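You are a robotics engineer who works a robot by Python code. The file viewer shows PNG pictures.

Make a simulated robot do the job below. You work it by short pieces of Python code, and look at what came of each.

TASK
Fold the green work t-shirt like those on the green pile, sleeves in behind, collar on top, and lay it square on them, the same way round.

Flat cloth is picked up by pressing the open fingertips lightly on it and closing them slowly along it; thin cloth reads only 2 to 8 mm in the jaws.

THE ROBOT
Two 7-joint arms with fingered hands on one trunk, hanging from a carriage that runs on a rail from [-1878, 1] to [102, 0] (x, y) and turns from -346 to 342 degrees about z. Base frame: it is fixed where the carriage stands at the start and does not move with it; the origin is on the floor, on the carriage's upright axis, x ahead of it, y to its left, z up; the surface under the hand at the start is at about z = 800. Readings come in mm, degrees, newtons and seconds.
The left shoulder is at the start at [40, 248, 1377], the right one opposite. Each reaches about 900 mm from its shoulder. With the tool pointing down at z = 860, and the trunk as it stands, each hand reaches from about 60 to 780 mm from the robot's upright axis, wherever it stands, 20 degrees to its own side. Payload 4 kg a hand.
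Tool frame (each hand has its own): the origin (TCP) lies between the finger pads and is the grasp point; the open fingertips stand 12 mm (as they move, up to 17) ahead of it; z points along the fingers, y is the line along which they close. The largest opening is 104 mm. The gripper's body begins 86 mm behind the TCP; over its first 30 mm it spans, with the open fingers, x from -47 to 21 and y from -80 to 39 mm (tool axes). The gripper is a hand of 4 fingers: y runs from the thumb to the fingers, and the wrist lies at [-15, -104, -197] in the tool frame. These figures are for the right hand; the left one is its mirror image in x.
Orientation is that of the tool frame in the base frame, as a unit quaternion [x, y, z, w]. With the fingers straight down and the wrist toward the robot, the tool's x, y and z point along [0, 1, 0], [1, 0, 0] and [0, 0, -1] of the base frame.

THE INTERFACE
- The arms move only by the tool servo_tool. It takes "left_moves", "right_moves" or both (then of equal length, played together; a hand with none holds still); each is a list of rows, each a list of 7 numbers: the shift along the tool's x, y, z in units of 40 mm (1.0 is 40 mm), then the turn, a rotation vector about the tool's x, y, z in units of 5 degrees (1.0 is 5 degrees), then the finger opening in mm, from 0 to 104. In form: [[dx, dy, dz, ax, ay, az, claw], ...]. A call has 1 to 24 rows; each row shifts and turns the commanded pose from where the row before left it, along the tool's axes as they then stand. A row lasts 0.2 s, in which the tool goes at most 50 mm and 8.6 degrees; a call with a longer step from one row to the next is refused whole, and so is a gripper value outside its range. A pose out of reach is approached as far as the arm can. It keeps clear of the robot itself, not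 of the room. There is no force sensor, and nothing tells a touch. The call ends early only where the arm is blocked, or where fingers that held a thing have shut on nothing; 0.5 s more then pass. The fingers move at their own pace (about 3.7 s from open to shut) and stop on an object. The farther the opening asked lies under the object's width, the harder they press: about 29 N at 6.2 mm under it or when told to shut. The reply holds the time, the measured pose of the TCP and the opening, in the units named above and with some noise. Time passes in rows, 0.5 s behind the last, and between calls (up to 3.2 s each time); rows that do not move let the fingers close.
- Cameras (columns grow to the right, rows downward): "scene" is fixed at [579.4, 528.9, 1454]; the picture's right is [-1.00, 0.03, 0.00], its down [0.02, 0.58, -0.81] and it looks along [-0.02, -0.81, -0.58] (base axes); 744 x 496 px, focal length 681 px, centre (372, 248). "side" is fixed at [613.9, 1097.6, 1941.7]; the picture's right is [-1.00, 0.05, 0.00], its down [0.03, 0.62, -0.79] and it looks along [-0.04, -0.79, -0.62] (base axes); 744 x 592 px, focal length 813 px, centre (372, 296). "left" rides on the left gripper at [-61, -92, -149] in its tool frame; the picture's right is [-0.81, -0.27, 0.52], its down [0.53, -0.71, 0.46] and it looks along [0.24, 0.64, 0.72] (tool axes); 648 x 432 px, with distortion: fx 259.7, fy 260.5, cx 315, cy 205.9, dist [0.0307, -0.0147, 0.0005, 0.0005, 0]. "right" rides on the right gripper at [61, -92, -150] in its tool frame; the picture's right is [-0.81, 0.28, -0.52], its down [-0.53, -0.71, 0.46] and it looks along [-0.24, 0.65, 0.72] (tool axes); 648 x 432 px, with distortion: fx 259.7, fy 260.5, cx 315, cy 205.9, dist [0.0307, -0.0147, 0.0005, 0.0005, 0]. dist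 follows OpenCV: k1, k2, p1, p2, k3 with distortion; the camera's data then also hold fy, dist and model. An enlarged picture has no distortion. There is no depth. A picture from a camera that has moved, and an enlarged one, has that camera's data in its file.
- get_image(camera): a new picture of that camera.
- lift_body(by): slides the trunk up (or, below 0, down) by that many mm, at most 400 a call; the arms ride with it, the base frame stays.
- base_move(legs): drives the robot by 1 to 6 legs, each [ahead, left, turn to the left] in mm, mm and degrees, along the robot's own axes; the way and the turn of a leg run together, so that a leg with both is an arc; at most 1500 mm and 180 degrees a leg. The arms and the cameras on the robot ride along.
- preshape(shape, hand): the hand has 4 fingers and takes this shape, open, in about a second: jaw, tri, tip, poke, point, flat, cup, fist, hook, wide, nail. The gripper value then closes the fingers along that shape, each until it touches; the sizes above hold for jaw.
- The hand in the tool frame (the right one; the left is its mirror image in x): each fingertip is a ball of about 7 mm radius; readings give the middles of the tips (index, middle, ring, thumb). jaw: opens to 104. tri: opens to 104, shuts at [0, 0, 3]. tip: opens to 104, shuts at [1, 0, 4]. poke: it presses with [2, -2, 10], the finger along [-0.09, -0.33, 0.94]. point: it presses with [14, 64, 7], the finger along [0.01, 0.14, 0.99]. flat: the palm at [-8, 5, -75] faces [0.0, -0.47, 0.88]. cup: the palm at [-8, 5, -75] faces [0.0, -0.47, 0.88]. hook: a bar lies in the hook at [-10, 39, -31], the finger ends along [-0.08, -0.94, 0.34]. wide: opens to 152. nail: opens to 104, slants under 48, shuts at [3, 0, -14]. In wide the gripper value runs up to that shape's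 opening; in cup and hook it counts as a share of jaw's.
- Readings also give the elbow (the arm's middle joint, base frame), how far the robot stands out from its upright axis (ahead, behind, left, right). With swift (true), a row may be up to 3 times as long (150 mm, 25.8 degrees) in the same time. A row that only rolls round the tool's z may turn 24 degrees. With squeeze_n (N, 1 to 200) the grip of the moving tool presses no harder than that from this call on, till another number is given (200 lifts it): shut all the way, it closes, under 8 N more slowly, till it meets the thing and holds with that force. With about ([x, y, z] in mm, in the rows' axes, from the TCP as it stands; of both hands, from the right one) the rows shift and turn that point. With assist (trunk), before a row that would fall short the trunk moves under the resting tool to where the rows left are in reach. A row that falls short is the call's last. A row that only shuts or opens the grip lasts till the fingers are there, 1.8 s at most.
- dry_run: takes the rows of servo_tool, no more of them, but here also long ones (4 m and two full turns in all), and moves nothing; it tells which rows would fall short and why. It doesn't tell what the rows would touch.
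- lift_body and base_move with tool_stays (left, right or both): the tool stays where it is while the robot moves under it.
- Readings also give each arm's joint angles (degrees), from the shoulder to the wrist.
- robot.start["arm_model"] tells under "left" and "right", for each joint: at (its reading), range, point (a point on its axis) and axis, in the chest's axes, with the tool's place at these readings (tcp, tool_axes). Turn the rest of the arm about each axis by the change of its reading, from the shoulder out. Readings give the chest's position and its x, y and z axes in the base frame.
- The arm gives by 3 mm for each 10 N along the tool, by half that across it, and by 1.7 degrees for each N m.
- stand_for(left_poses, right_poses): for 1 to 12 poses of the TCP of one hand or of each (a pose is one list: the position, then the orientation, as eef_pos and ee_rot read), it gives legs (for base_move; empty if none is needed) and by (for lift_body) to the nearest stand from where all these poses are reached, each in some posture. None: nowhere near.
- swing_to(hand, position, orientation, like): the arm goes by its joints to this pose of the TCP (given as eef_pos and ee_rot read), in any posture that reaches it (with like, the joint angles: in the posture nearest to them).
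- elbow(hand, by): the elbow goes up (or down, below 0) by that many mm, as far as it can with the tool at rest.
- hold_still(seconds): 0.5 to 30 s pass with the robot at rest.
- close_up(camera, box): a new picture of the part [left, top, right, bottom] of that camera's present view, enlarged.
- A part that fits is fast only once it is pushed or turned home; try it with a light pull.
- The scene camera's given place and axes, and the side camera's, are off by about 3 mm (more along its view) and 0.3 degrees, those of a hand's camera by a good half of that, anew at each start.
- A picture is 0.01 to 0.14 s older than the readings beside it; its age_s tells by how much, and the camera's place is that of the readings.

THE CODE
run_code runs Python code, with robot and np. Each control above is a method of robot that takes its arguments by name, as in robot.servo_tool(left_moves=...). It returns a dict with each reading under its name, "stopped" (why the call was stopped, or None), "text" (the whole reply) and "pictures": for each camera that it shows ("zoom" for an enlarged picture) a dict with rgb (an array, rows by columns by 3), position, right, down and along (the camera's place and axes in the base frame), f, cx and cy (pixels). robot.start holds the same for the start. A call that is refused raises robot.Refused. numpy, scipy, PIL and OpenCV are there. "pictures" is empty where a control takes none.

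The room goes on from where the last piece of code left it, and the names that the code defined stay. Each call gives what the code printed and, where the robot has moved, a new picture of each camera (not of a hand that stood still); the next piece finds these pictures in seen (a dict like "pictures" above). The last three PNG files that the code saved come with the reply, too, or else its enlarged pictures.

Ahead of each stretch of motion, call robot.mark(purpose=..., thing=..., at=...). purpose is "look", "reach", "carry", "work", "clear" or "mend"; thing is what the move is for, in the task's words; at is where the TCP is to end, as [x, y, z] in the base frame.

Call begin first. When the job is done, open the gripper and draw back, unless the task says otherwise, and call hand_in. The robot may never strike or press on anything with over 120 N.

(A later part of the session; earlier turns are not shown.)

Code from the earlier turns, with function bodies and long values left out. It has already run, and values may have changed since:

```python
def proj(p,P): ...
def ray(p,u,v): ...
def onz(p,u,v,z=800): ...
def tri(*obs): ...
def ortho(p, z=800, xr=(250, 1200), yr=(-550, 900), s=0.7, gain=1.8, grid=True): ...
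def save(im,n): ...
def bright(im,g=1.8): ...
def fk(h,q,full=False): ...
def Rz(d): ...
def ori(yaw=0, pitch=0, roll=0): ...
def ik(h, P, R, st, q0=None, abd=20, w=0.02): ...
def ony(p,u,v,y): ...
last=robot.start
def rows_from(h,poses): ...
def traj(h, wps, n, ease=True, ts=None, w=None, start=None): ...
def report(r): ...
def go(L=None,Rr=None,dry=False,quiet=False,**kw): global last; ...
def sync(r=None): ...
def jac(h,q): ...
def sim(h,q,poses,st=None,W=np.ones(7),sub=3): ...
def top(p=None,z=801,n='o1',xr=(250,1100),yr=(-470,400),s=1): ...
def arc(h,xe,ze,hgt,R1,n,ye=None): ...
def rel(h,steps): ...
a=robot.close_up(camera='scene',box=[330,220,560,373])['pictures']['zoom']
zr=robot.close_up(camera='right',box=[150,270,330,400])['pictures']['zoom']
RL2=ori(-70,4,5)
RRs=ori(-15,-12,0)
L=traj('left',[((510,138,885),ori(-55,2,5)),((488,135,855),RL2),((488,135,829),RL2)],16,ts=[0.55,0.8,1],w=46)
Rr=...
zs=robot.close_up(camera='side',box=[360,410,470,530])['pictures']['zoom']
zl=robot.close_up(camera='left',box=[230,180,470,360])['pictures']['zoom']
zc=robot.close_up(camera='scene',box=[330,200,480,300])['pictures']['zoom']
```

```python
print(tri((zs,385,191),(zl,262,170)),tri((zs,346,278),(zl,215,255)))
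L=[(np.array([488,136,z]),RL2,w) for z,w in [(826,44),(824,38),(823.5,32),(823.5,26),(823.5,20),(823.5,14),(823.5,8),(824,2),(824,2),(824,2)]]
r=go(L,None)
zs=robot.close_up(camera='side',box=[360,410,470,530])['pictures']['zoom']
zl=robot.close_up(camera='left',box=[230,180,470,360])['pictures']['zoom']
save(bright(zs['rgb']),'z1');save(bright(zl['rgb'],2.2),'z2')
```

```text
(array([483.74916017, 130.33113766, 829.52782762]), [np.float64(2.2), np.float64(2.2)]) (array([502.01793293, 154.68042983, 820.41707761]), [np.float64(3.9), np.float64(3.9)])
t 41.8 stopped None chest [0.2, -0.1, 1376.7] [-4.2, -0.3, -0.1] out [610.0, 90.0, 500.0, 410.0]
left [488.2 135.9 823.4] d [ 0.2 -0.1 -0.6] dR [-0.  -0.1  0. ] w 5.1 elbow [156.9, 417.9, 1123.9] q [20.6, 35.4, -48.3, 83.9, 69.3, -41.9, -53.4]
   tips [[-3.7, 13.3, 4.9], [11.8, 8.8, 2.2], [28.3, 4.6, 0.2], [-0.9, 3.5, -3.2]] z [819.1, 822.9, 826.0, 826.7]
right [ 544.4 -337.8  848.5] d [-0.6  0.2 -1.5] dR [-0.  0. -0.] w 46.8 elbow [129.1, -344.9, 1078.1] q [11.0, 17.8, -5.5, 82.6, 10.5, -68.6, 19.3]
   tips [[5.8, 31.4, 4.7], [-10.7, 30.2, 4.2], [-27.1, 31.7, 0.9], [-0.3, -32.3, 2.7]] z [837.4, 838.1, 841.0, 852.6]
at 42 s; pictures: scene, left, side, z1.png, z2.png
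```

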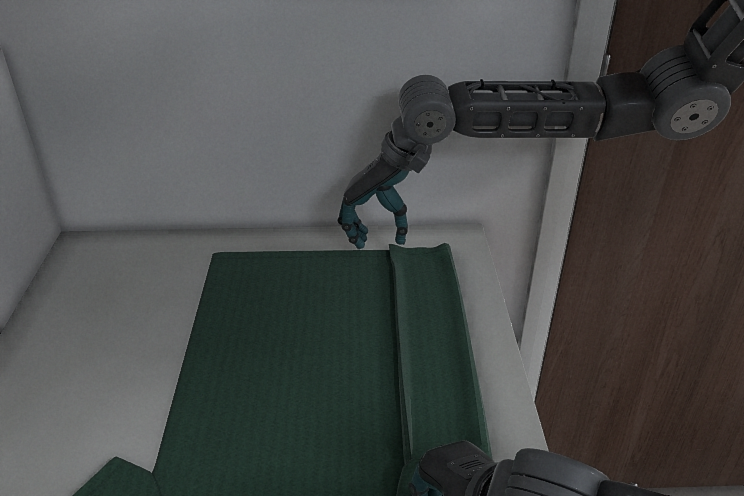

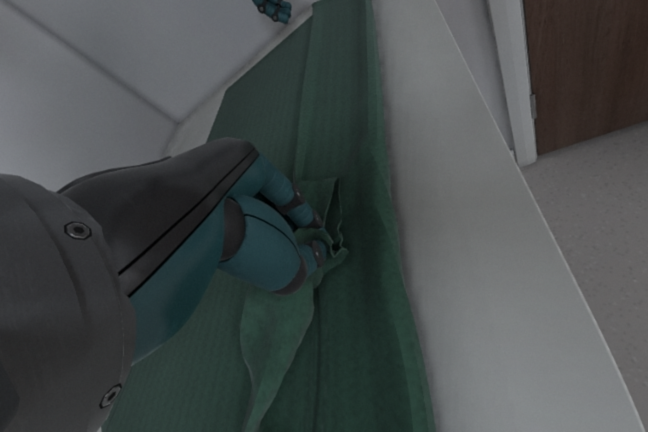

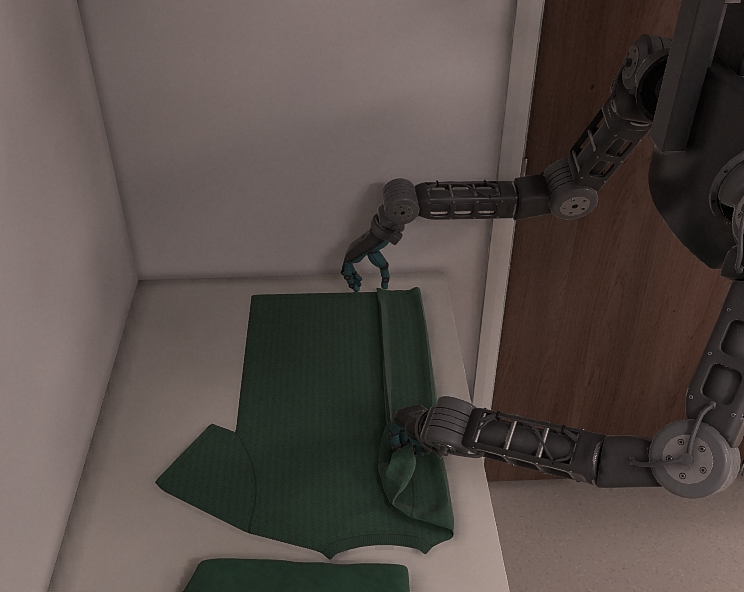

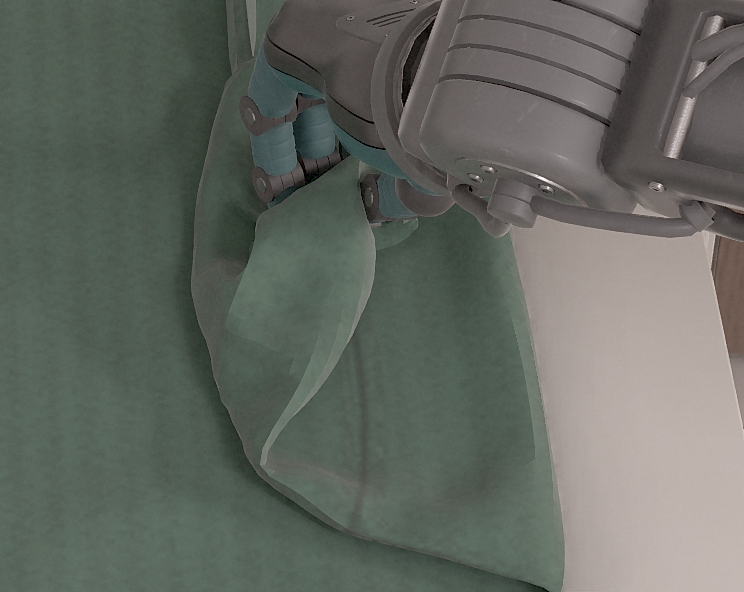

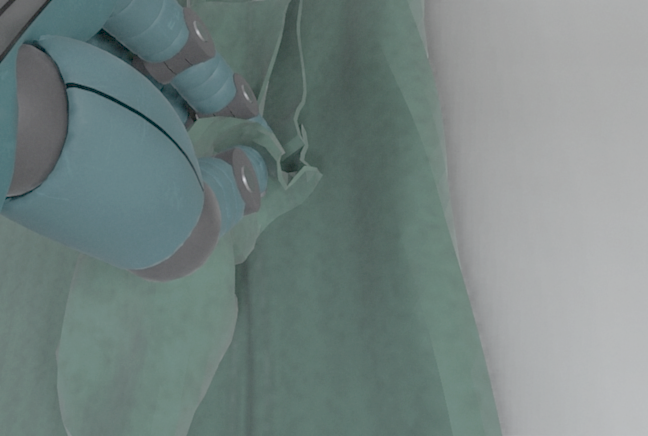

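```python
robot.mark(purpose='mend',thing='green work t-shirt (lay near sleeve flat)',at=[634,146,834])
L=arc('left',634,834,45,ori(-60,0,-22),10,ye=146)
r=go(L,None); p=top()
zs=robot.close_up(camera='side',box=[290,400,470,545])['pictures']['zoom']
save(bright(zs['rgb']),'z1')
```

```text
t 44.6 stopped None chest [-0.0, -0.0, 1377.5] [-4.2, -0.3, -0.1] out [690.0, 90.0, 340.0, 410.0]
left [618.5 145.3 859.4] d [-15.5  -0.7  25.4] dR [ 1.6 -5.5 -1.8] w 4.3 elbow [322.0, 263.2, 1215.0] q [56.0, 6.3, -43.5, 11.5, 88.9, -64.6, -75.3]
   tips [[-6.2, 13.0, 4.9], [10.9, 8.6, 4.3], [27.6, 3.5, 0.5], [-2.3, 3.5, -2.6]] z [856.7, 852.4, 851.2, 862.6]
right [ 544.2 -337.7  848.3] d [-0.8  0.3 -1.7] dR [-0.  0. -0.] w 46.8 elbow [129.0, -345.0, 1078.9] q [11.0, 17.8, -5.5, 82.5, 10.5, -68.4, 19.3]
   tips [[5.8, 31.4, 4.7], [-10.7, 30.2, 4.2], [-27.1, 31.7, 0.9], [-0.3, -32.3, 2.7]] z [837.2, 837.9, 840.8, 852.4]
at 46 s; pictures: scene, left, side, o1.png, z1.png
```

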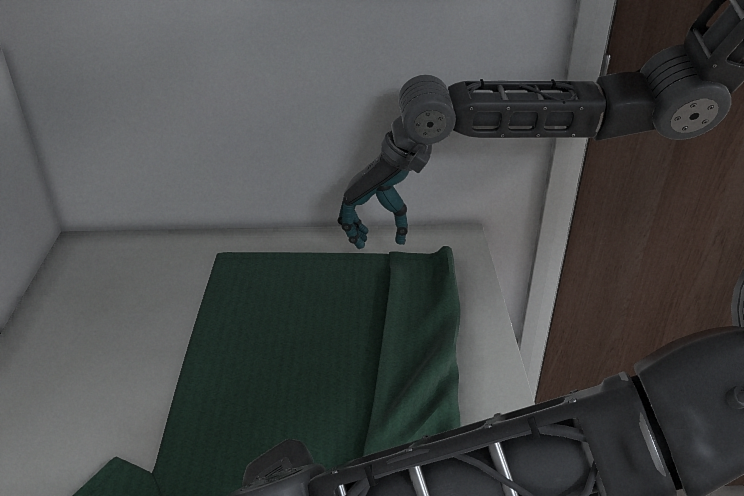

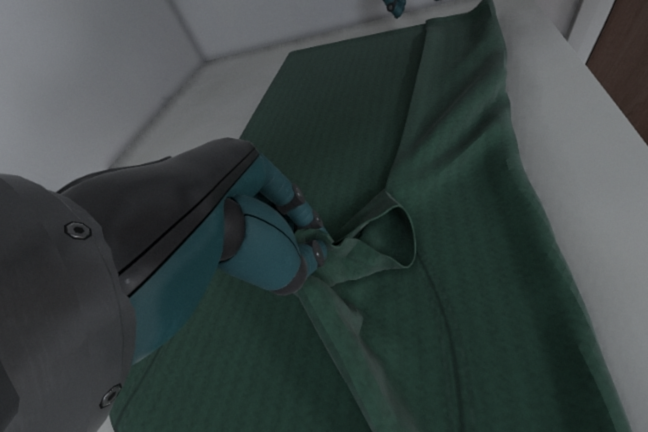

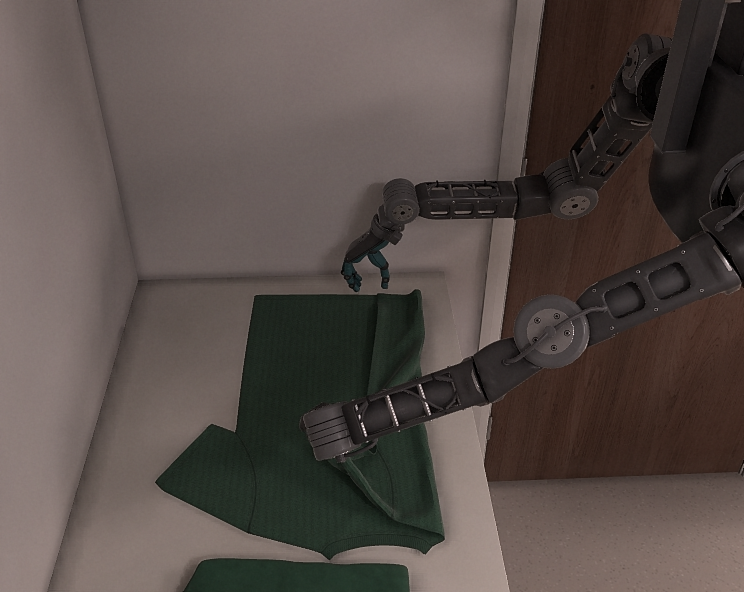

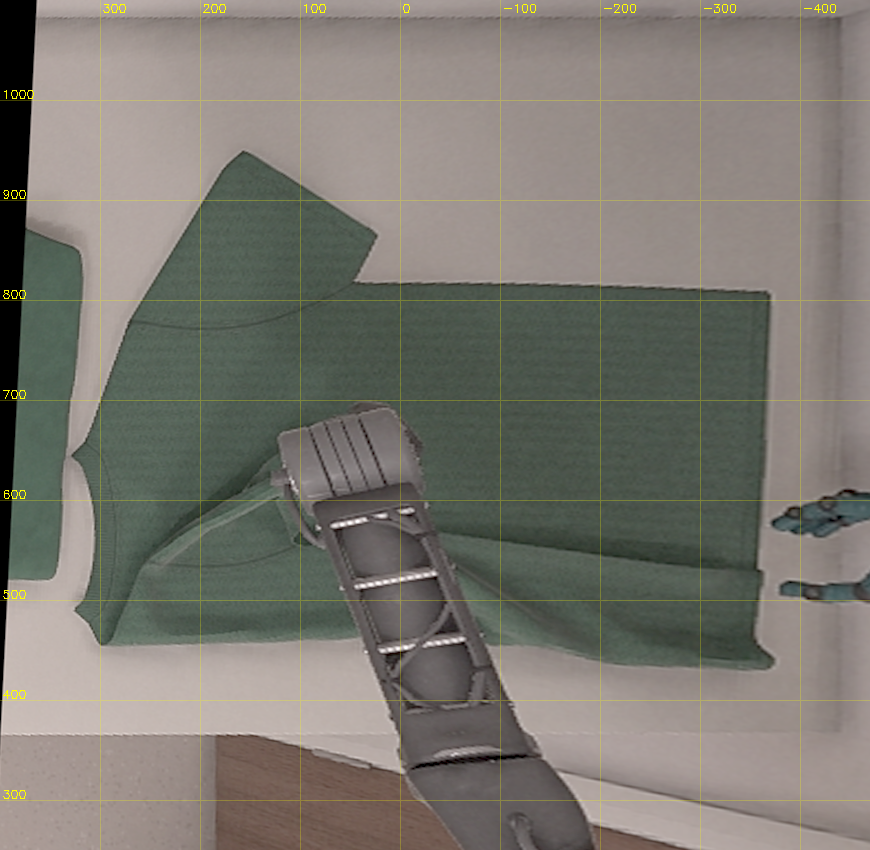

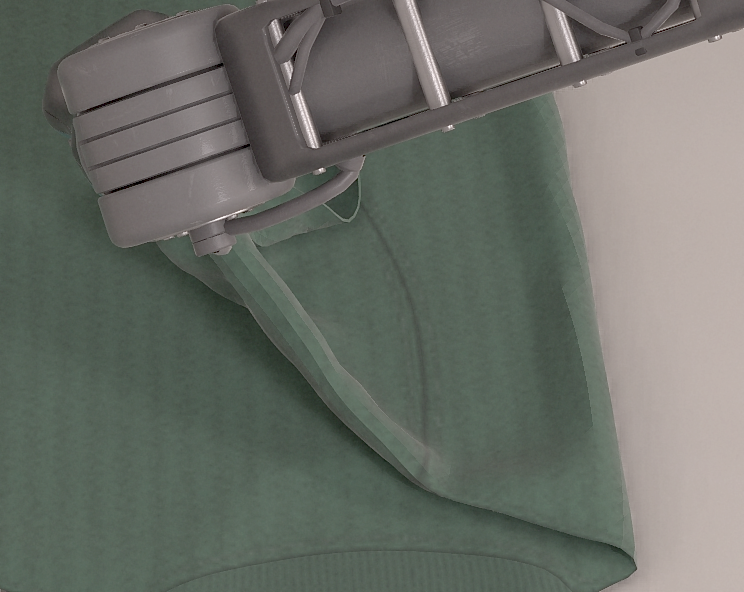

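```python
print(r['text'])
sync()
pl=robot.get_image(camera='left')['pictures']['left']
zl=robot.close_up(camera='left',box=[250,150,520,432])['pictures']['zoom']
save(bright(zl['rgb'],2.2),'z2')
save(ortho(pl,z=812,xr=(380,760),yr=(-420,340),s=1.3),'o2')
pc=robot.get_image(camera='scene')['pictures']['scene']
save(ortho(pc,z=810,xr=(380,900),yr=(-420,150),s=1.3),'o3')
```

```text
time: 44.6
left_eef_pos: [618.5, 145.3, 859.4]
left_ee_rot: [0.96, 0.239, -0.136, 0.045]
left_width: 4.3
left_shape: jaw
left_fingertips: [[-6.2, 13.0, 4.9], [10.9, 8.6, 4.3], [27.6, 3.5, 0.5], [-2.3, 3.5, -2.6]]
left_joint angles: [56.0, 6.3, -43.5, 11.5, 88.9, -64.6, -75.3]
left_elbow: [322.0, 263.2, 1215.0]
left hand out of reach, approached as far as the arm can: row 8 (row 8: the arm is stretched; short by 9.0 mm and 2.0 degrees)
right_eef_pos: [544.2, -337.7, 848.3]
right_ee_rot: [0.789, 0.605, -0.064, -0.083]
right_width: 46.8
right_shape: jaw
right_fingertips: [[5.8, 31.4, 4.7], [-10.7, 30.2, 4.2], [-27.1, 31.7, 0.9], [-0.3, -32.3, 2.7]]
right_joint angles: [11.0, 17.8, -5.5, 82.5, 10.5, -68.4, 19.3]
right_elbow: [129.0, -345.0, 1078.9]
left joints allow a turn about the tool's z of: [0.0, 0.0]
trunk travel left (down, up): [-499.0, 264.0]
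robot x, y, heading: [-4.2, -0.3, -0.1]
stands out: [690.0, 90.0, 340.0, 410.0]
chest position: [-0.0, -0.0, 1377.5]
chest axes: [[1.0, 0.0001, -0.0001], [-0.0001, 1.0, 0.0001], [0.0001, -0.0001, 1.0]]
at 48 s; pictures: z2.png, o2.png, o3.png
```

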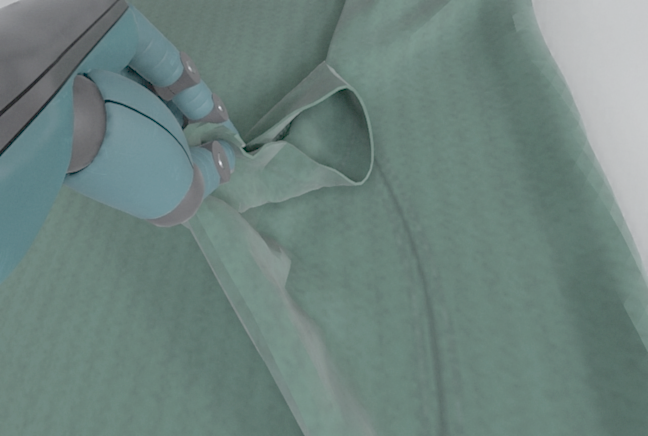

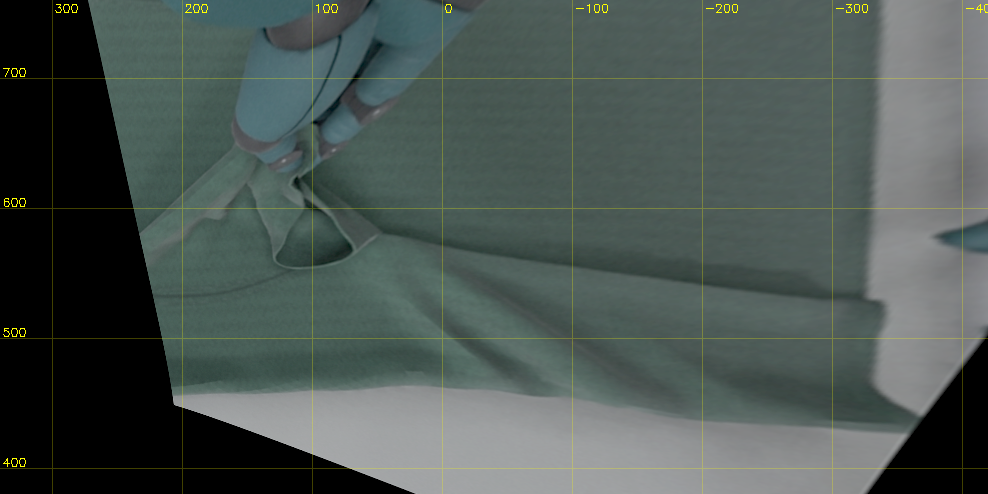

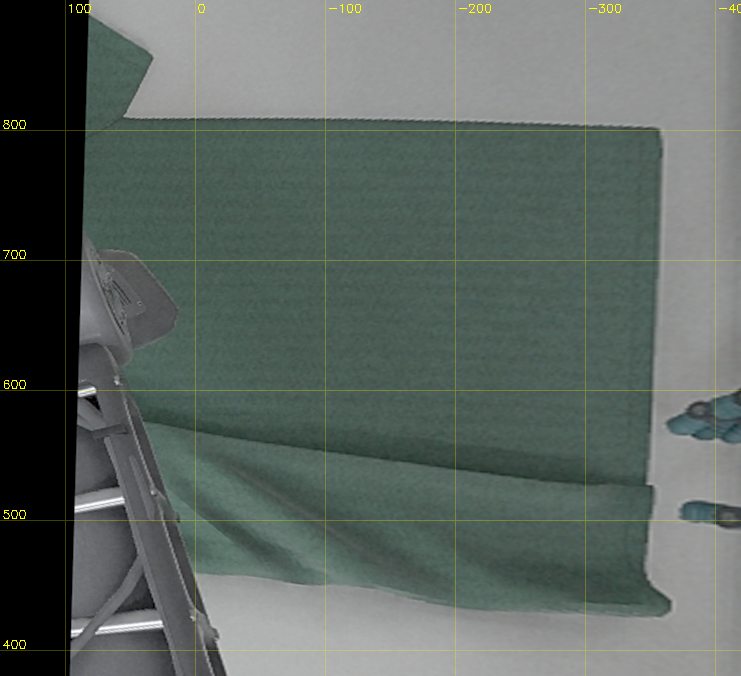

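```python
robot.mark(purpose='mend',thing='green work t-shirt (re-lay near fold)',at=[575,138,833])
L=traj('left',[((550,138,915),ori(-62,0,-10)),((470,132,952),ori(-65,0,0)),((410,130,950),ori(-65,0,5))],9)
go(L,None,dry=True)
r=go(L,None); p=top()
```

```text
left_moves max step 35.1 4.0
every row is in reach
left fingertips at the last pose, as now bent (base frame): [[411.0, 115.0, 944.0], [424.0, 128.0, 948.0], [437.0, 138.0, 952.0], [409.0, 126.0, 952.0]]
t 50.4 stopped None chest [-0.0, 0.0, 1377.7] [-4.2, -0.3, -0.1] out [610.0, 90.0, 570.0, 410.0]
left [409.3 129.9 950.2] d [-0.7 -0.1  0.2] dR [-0.1  0.4  0.2] w 3.9 elbow [133.0, 489.1, 1178.0] q [19.7, 51.8, -50.0, 118.7, 52.0, -51.5, -15.6]
   tips [[-6.5, 13.8, 5.0], [10.5, 8.1, 3.1], [27.6, 3.5, 0.5], [-2.3, 3.5, -2.6]] z [944.7, 947.9, 951.9, 952.6]
right [ 544.3 -337.8  848.5] d [ 0.1 -0.1  0.2] dR [0. 0. 0.] w 46.8 elbow [129.0, -346.1, 1079.9] q [11.0, 18.0, -5.7, 82.5, 10.6, -68.4, 19.5]
   tips [[5.8, 31.4, 4.7], [-10.7, 30.2, 4.2], [-27.1, 31.7, 0.9], [-0.3, -32.3, 2.7]] z [837.4, 838.1, 841.0, 852.6]
at 51 s; pictures: scene, left, side, o1.png
```

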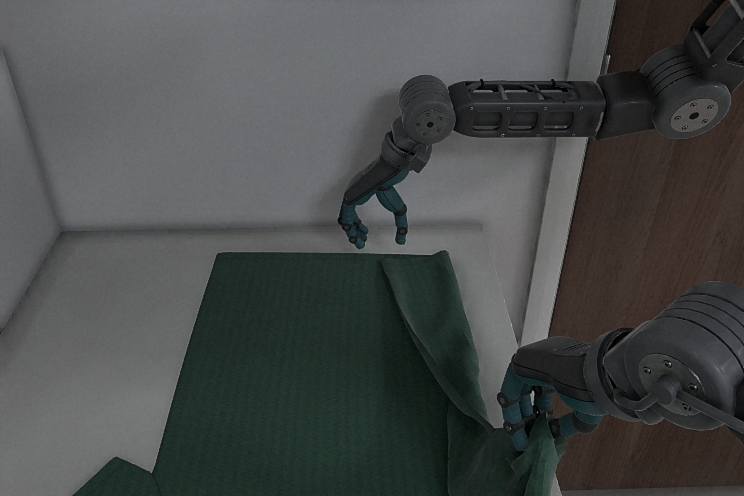

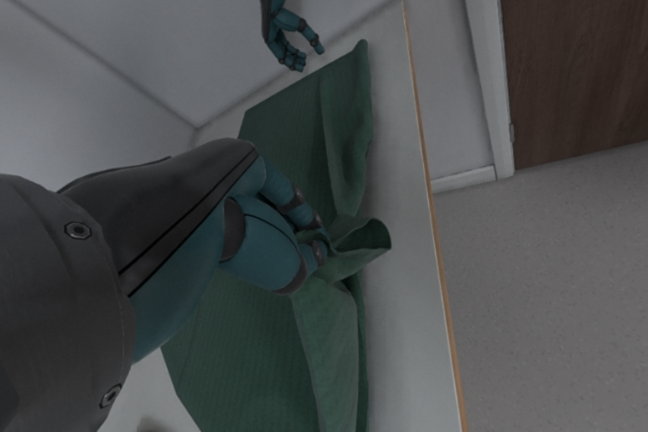

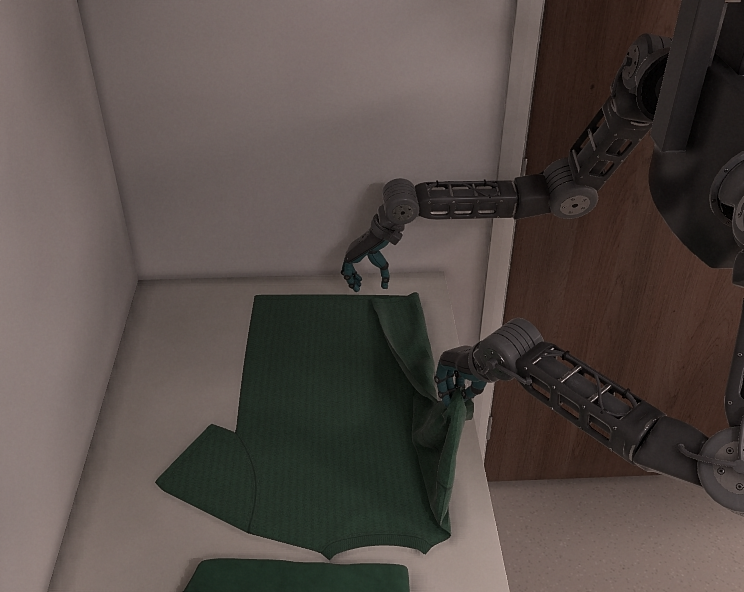

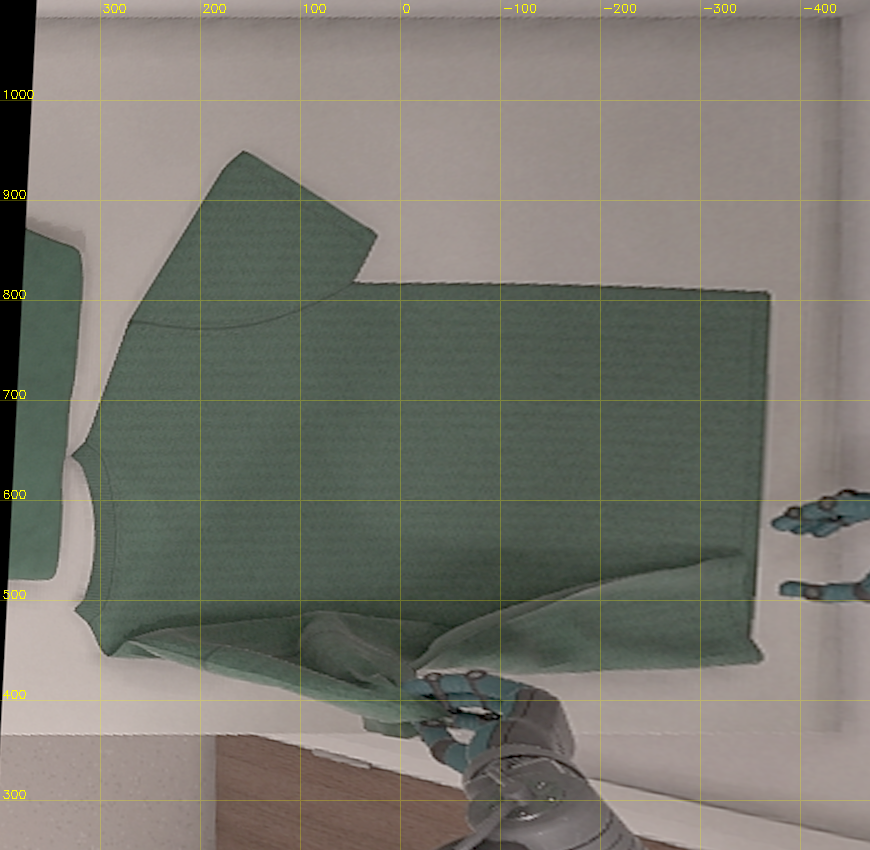

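```python
zc=robot.close_up(camera='scene',box=[370,330,620,496])['pictures']['zoom']
zs=robot.close_up(camera='side',box=[330,370,540,560])['pictures']['zoom']
zl=robot.close_up(camera='left',box=[250,100,450,432])['pictures']['zoom']
save(bright(zc['rgb'],2.2),'z1');save(bright(zs['rgb'],2),'z2');save(bright(zl['rgb'],2.2),'z3')
```

```text
at 52 s; pictures: z1.png, z2.png, z3.png
```

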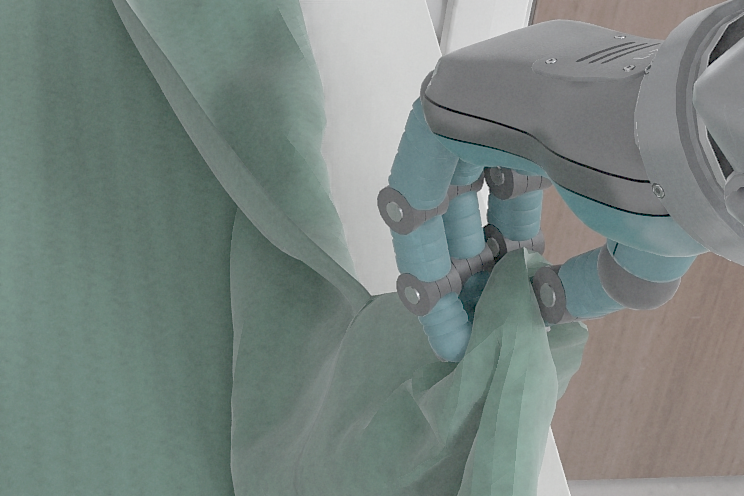

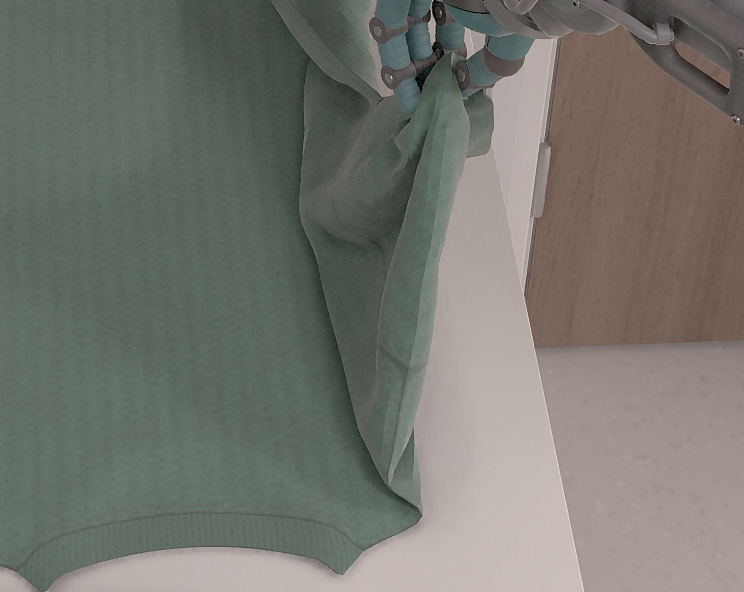

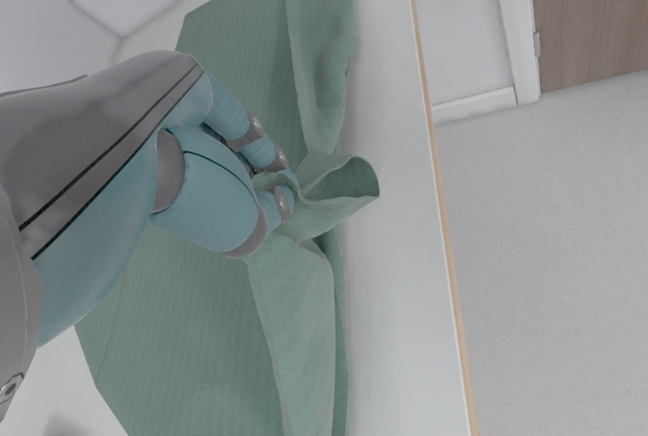

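```python
L=traj('left',[((470,128,948),ori(-65,0,0)),((535,126,905),ori(-65,0,-8)),((568,125,845),ori(-65,0,-12))],9)
go(L,None,dry=True)
r=go(L,None); p=top()
zl=robot.close_up(camera='left',box=[220,0,640,432])['pictures']['zoom']
save(bright(zl['rgb'],2.2),'z2')
save(ortho(robot.get_image(camera='left')['pictures']['left'],z=808,xr=(380,760),yr=(-420,340),s=1.3),'o2')
```

```text
left_moves max step 31.6 3.0
every row is in reach
left fingertips at the last pose, as now bent (base frame): [[568.0, 110.0, 841.0], [580.0, 122.0, 839.0], [594.0, 133.0, 839.0], [568.0, 122.0, 847.0]]
t 53.8 stopped None chest [-0.0, 0.1, 1377.7] [-4.2, -0.3, -0.1] out [640.0, 90.0, 420.0, 410.0]
left [567.8 124.8 844.8] d [-0.2 -0.2 -0.2] dR [-0.1 -0.2 -0. ] w 2.7 elbow [254.9, 340.0, 1151.1] q [39.8, 20.5, -48.7, 52.0, 82.2, -59.0, -56.6]
   tips [[-6.5, 13.8, 5.0], [11.0, 8.7, 4.2], [27.6, 3.5, 0.5], [-2.3, 3.5, -2.6]] z [841.3, 838.4, 838.6, 847.8]
right [ 544.3 -337.6  848.4] d [0.1 0.1 0.1] dR [0. 0. 0.] w 46.8 elbow [129.0, -346.1, 1079.9] q [11.0, 18.0, -5.8, 82.5, 10.6, -68.4, 19.5]
   tips [[5.8, 31.4, 4.7], [-10.7, 30.2, 4.2], [-27.1, 31.7, 0.9], [-0.3, -32.3, 2.7]] z [837.3, 838.0, 840.9, 852.5]
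at 54 s; pictures: scene, left, side, o1.png, z2.png, o2.png
```

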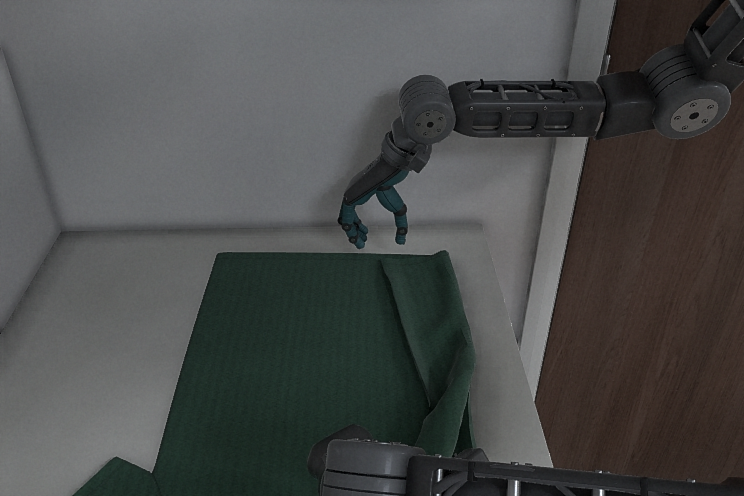

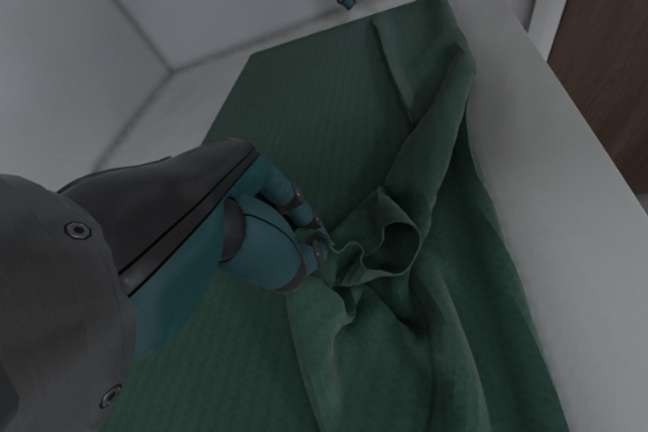

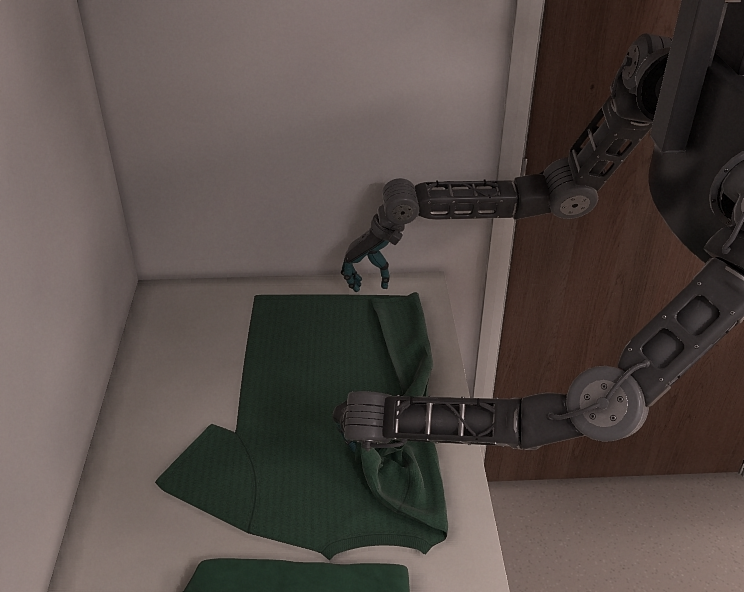

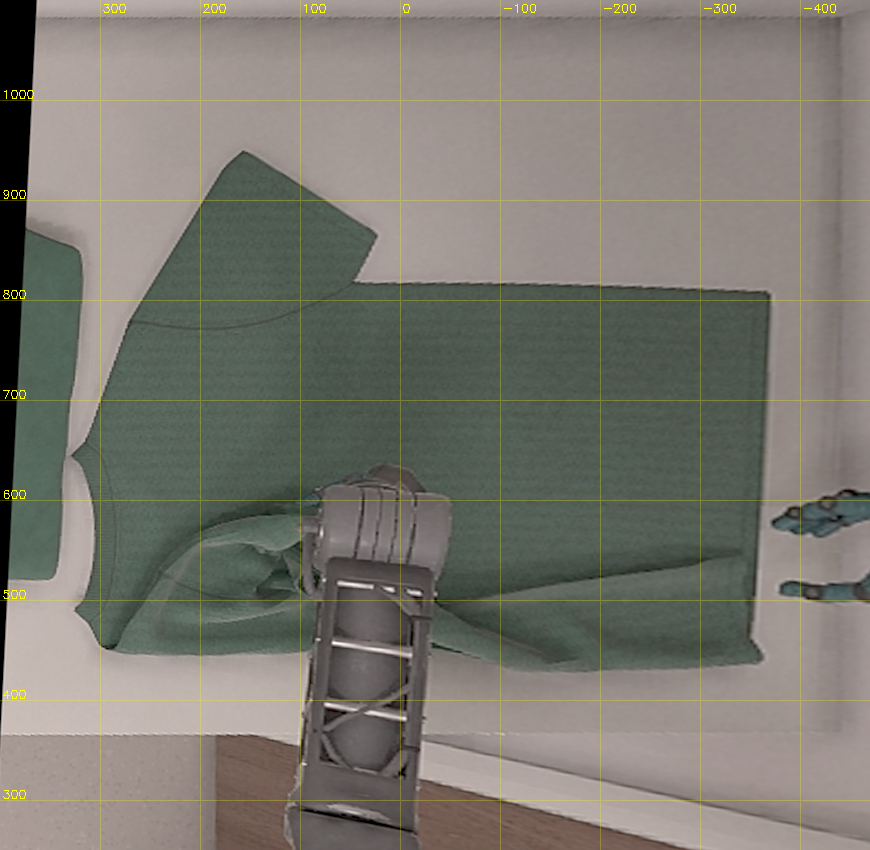

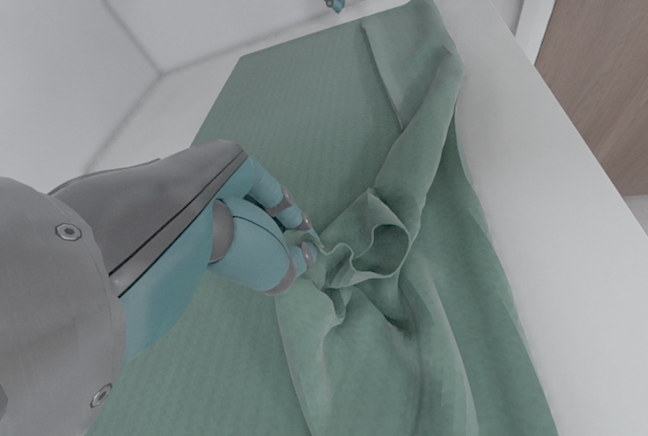

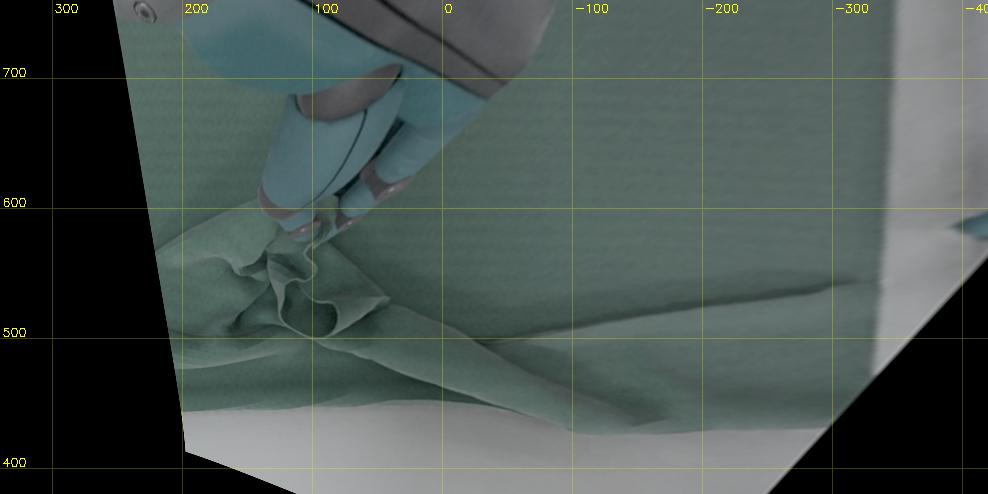

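```python
L=traj('left',[((585,138,848),ori(-62,3,-5)),((600,152,838),ori(-58,5,0))],5)
go(L,None,dry=True)
r=go(L,None); p=top()
zl=robot.close_up(camera='left',box=[220,0,640,432])['pictures']['zoom']
save(bright(zl['rgb'],2.2),'z2')
save(ortho(robot.get_image(camera='left')['pictures']['left'],z=808,xr=(380,760),yr=(-420,340),s=1.3),'o2')
```

```text
left_moves max step 11.1 4.0
every row is in reach
left fingertips at the last pose, as now bent (base frame): [[602.0, 137.0, 834.0], [614.0, 151.0, 834.0], [626.0, 164.0, 838.0], [600.0, 149.0, 840.0]]
t 55.8 stopped None chest [-0.0, 0.0, 1377.7] [-4.2, -0.3, -0.1] out [650.0, 90.0, 440.0, 410.0]
left [600.1 151.7 838.1] d [ 0.1 -0.3  0.1] dR [-0.2  0.1  0.2] w 2.5 elbow [229.9, 364.1, 1139.0] q [34.6, 24.8, -46.3, 59.1, 77.0, -44.5, -55.2]
   tips [[-6.5, 13.8, 5.0], [11.0, 8.7, 4.2], [28.1, 3.3, 0.1], [-2.3, 3.5, -2.6]] z [834.4, 834.7, 838.2, 841.0]
right [ 544.4 -337.9  848.5] d [ 0.2 -0.2  0.2] dR [0. 0. 0.] w 46.8 elbow [129.0, -346.1, 1079.9] q [11.0, 18.0, -5.7, 82.5, 10.6, -68.4, 19.5]
   tips [[5.8, 31.4, 4.7], [-10.7, 30.2, 4.2], [-27.1, 31.7, 0.9], [-0.3, -32.3, 2.7]] z [837.4, 838.1, 841.0, 852.6]
at 56 s; pictures: scene, left, side, o1.png, z2.png, o2.png
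```

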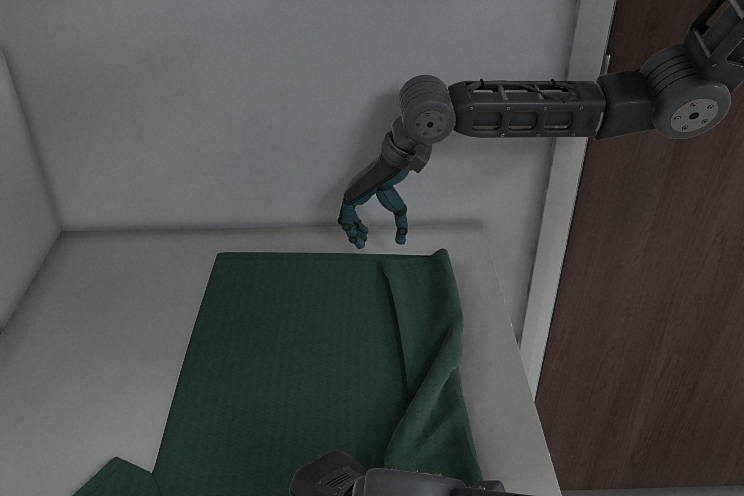

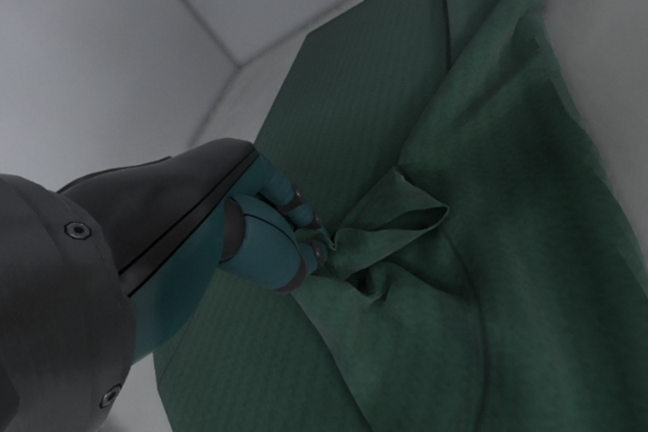

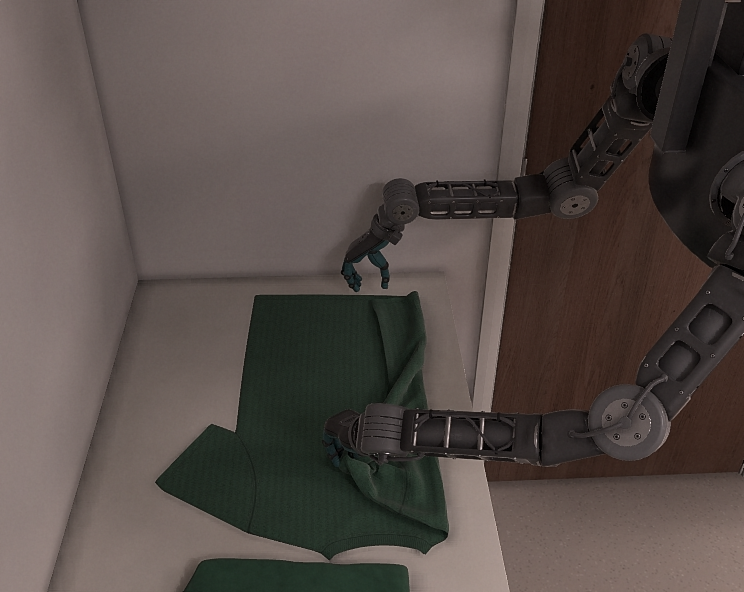

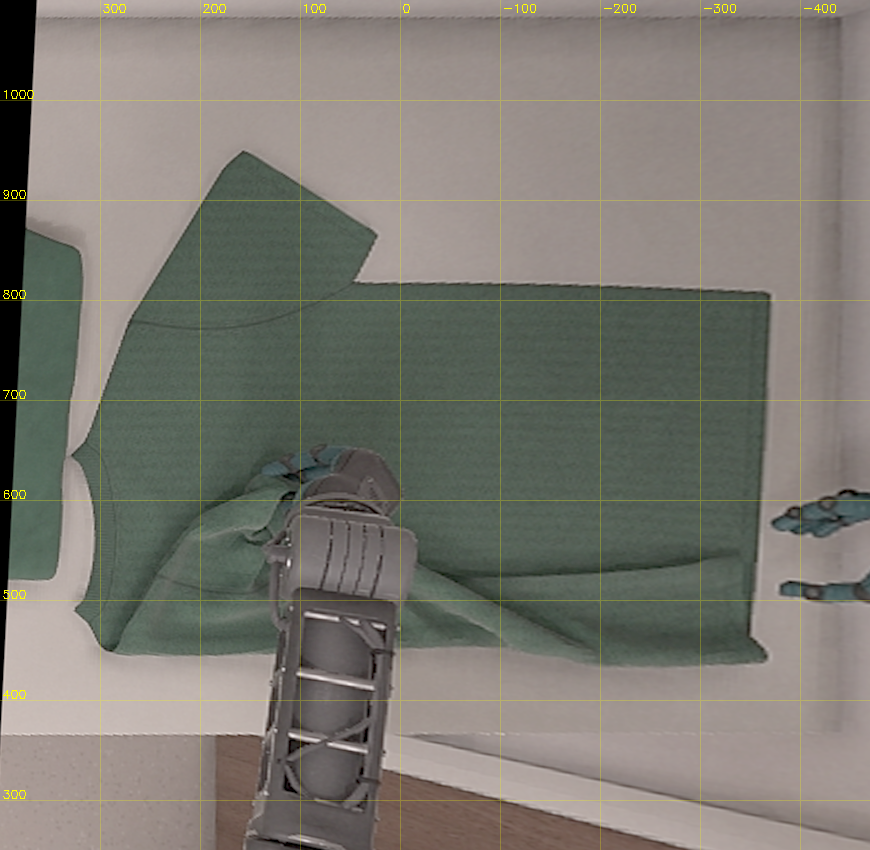

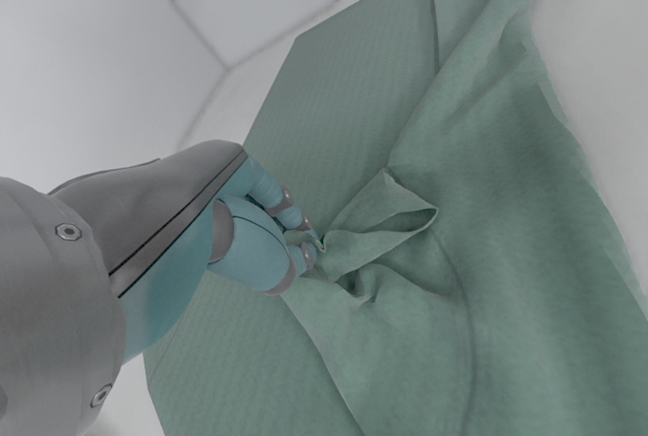

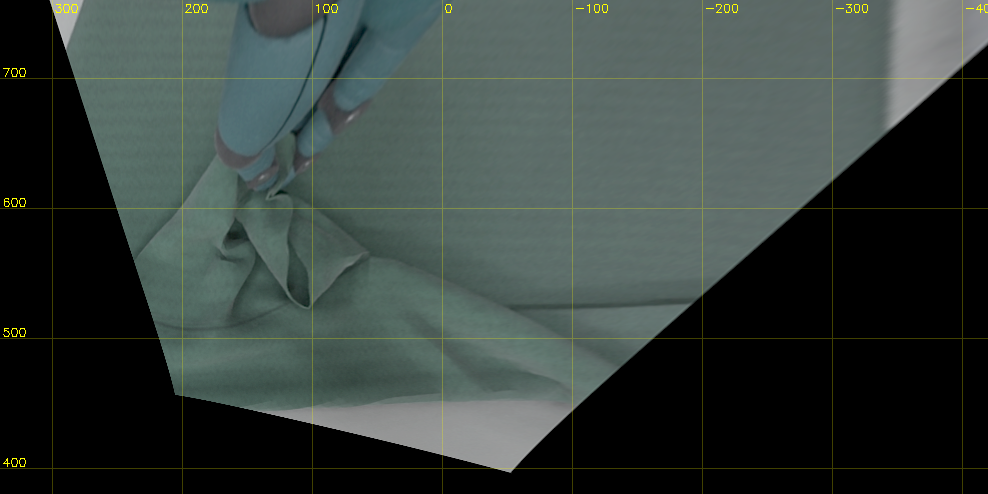

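```python
robot.mark(purpose='mend',thing='green work t-shirt (smooth near flap)',at=[498,-322,821])
Rr=traj('right',[((505,-298,845),RRs),((493,-288,828),RRs),((492,-288,821),RRs)],6)
Rr+=traj('right',[((498,-320,820.7),RRs)],6,start=Rr[-1])
go(None,Rr,dry=True)
r=go(None,Rr); p=top()
zc=robot.close_up(camera='scene',box=[300,200,600,496])['pictures']['zoom']
save(bright(zc['rgb'],2.2),'z1')
```

```text
right_moves max step 17.8 0.0
every row is in reach
right fingertips at the last pose, as now bent (base frame): [[528.0, -322.0, 811.0], [524.0, -339.0, 811.0], [521.0, -355.0, 814.0], [467.0, -312.0, 825.0]]
t 58.8 stopped None chest [-0.0, 0.0, 1377.7] [-4.2, -0.3, -0.1] out [650.0, 90.0, 440.0, 400.0]
left [599.9 151.9 838. ] d [-0.1 -0.1  0. ] dR [-0.   0.1  0.2] w 2.5 elbow [229.9, 364.1, 1139.0] q [34.5, 24.8, -46.3, 59.2, 76.9, -44.5, -55.1]
   tips [[-6.5, 13.8, 5.0], [11.0, 8.7, 4.2], [28.1, 3.3, 0.1], [-0.5, 4.0, -1.6]] z [834.2, 834.5, 838.1, 839.9]
right [ 497.9 -320.4  822.2] d [-0.1 -0.4  1.5] dR [-0.   0.   0.1] w 48.1 elbow [84.1, -343.1, 1068.9] q [2.5, 17.5, -6.0, 88.8, 8.4, -66.1, 22.2]
   tips [[5.8, 31.4, 4.7], [-10.7, 30.2, 4.2], [-27.0, 31.6, 1.1], [-0.3, -32.3, 2.7]] z [811.1, 811.8, 814.5, 826.3]
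at 61 s; pictures: scene, right, side, o1.png, z1.png
```

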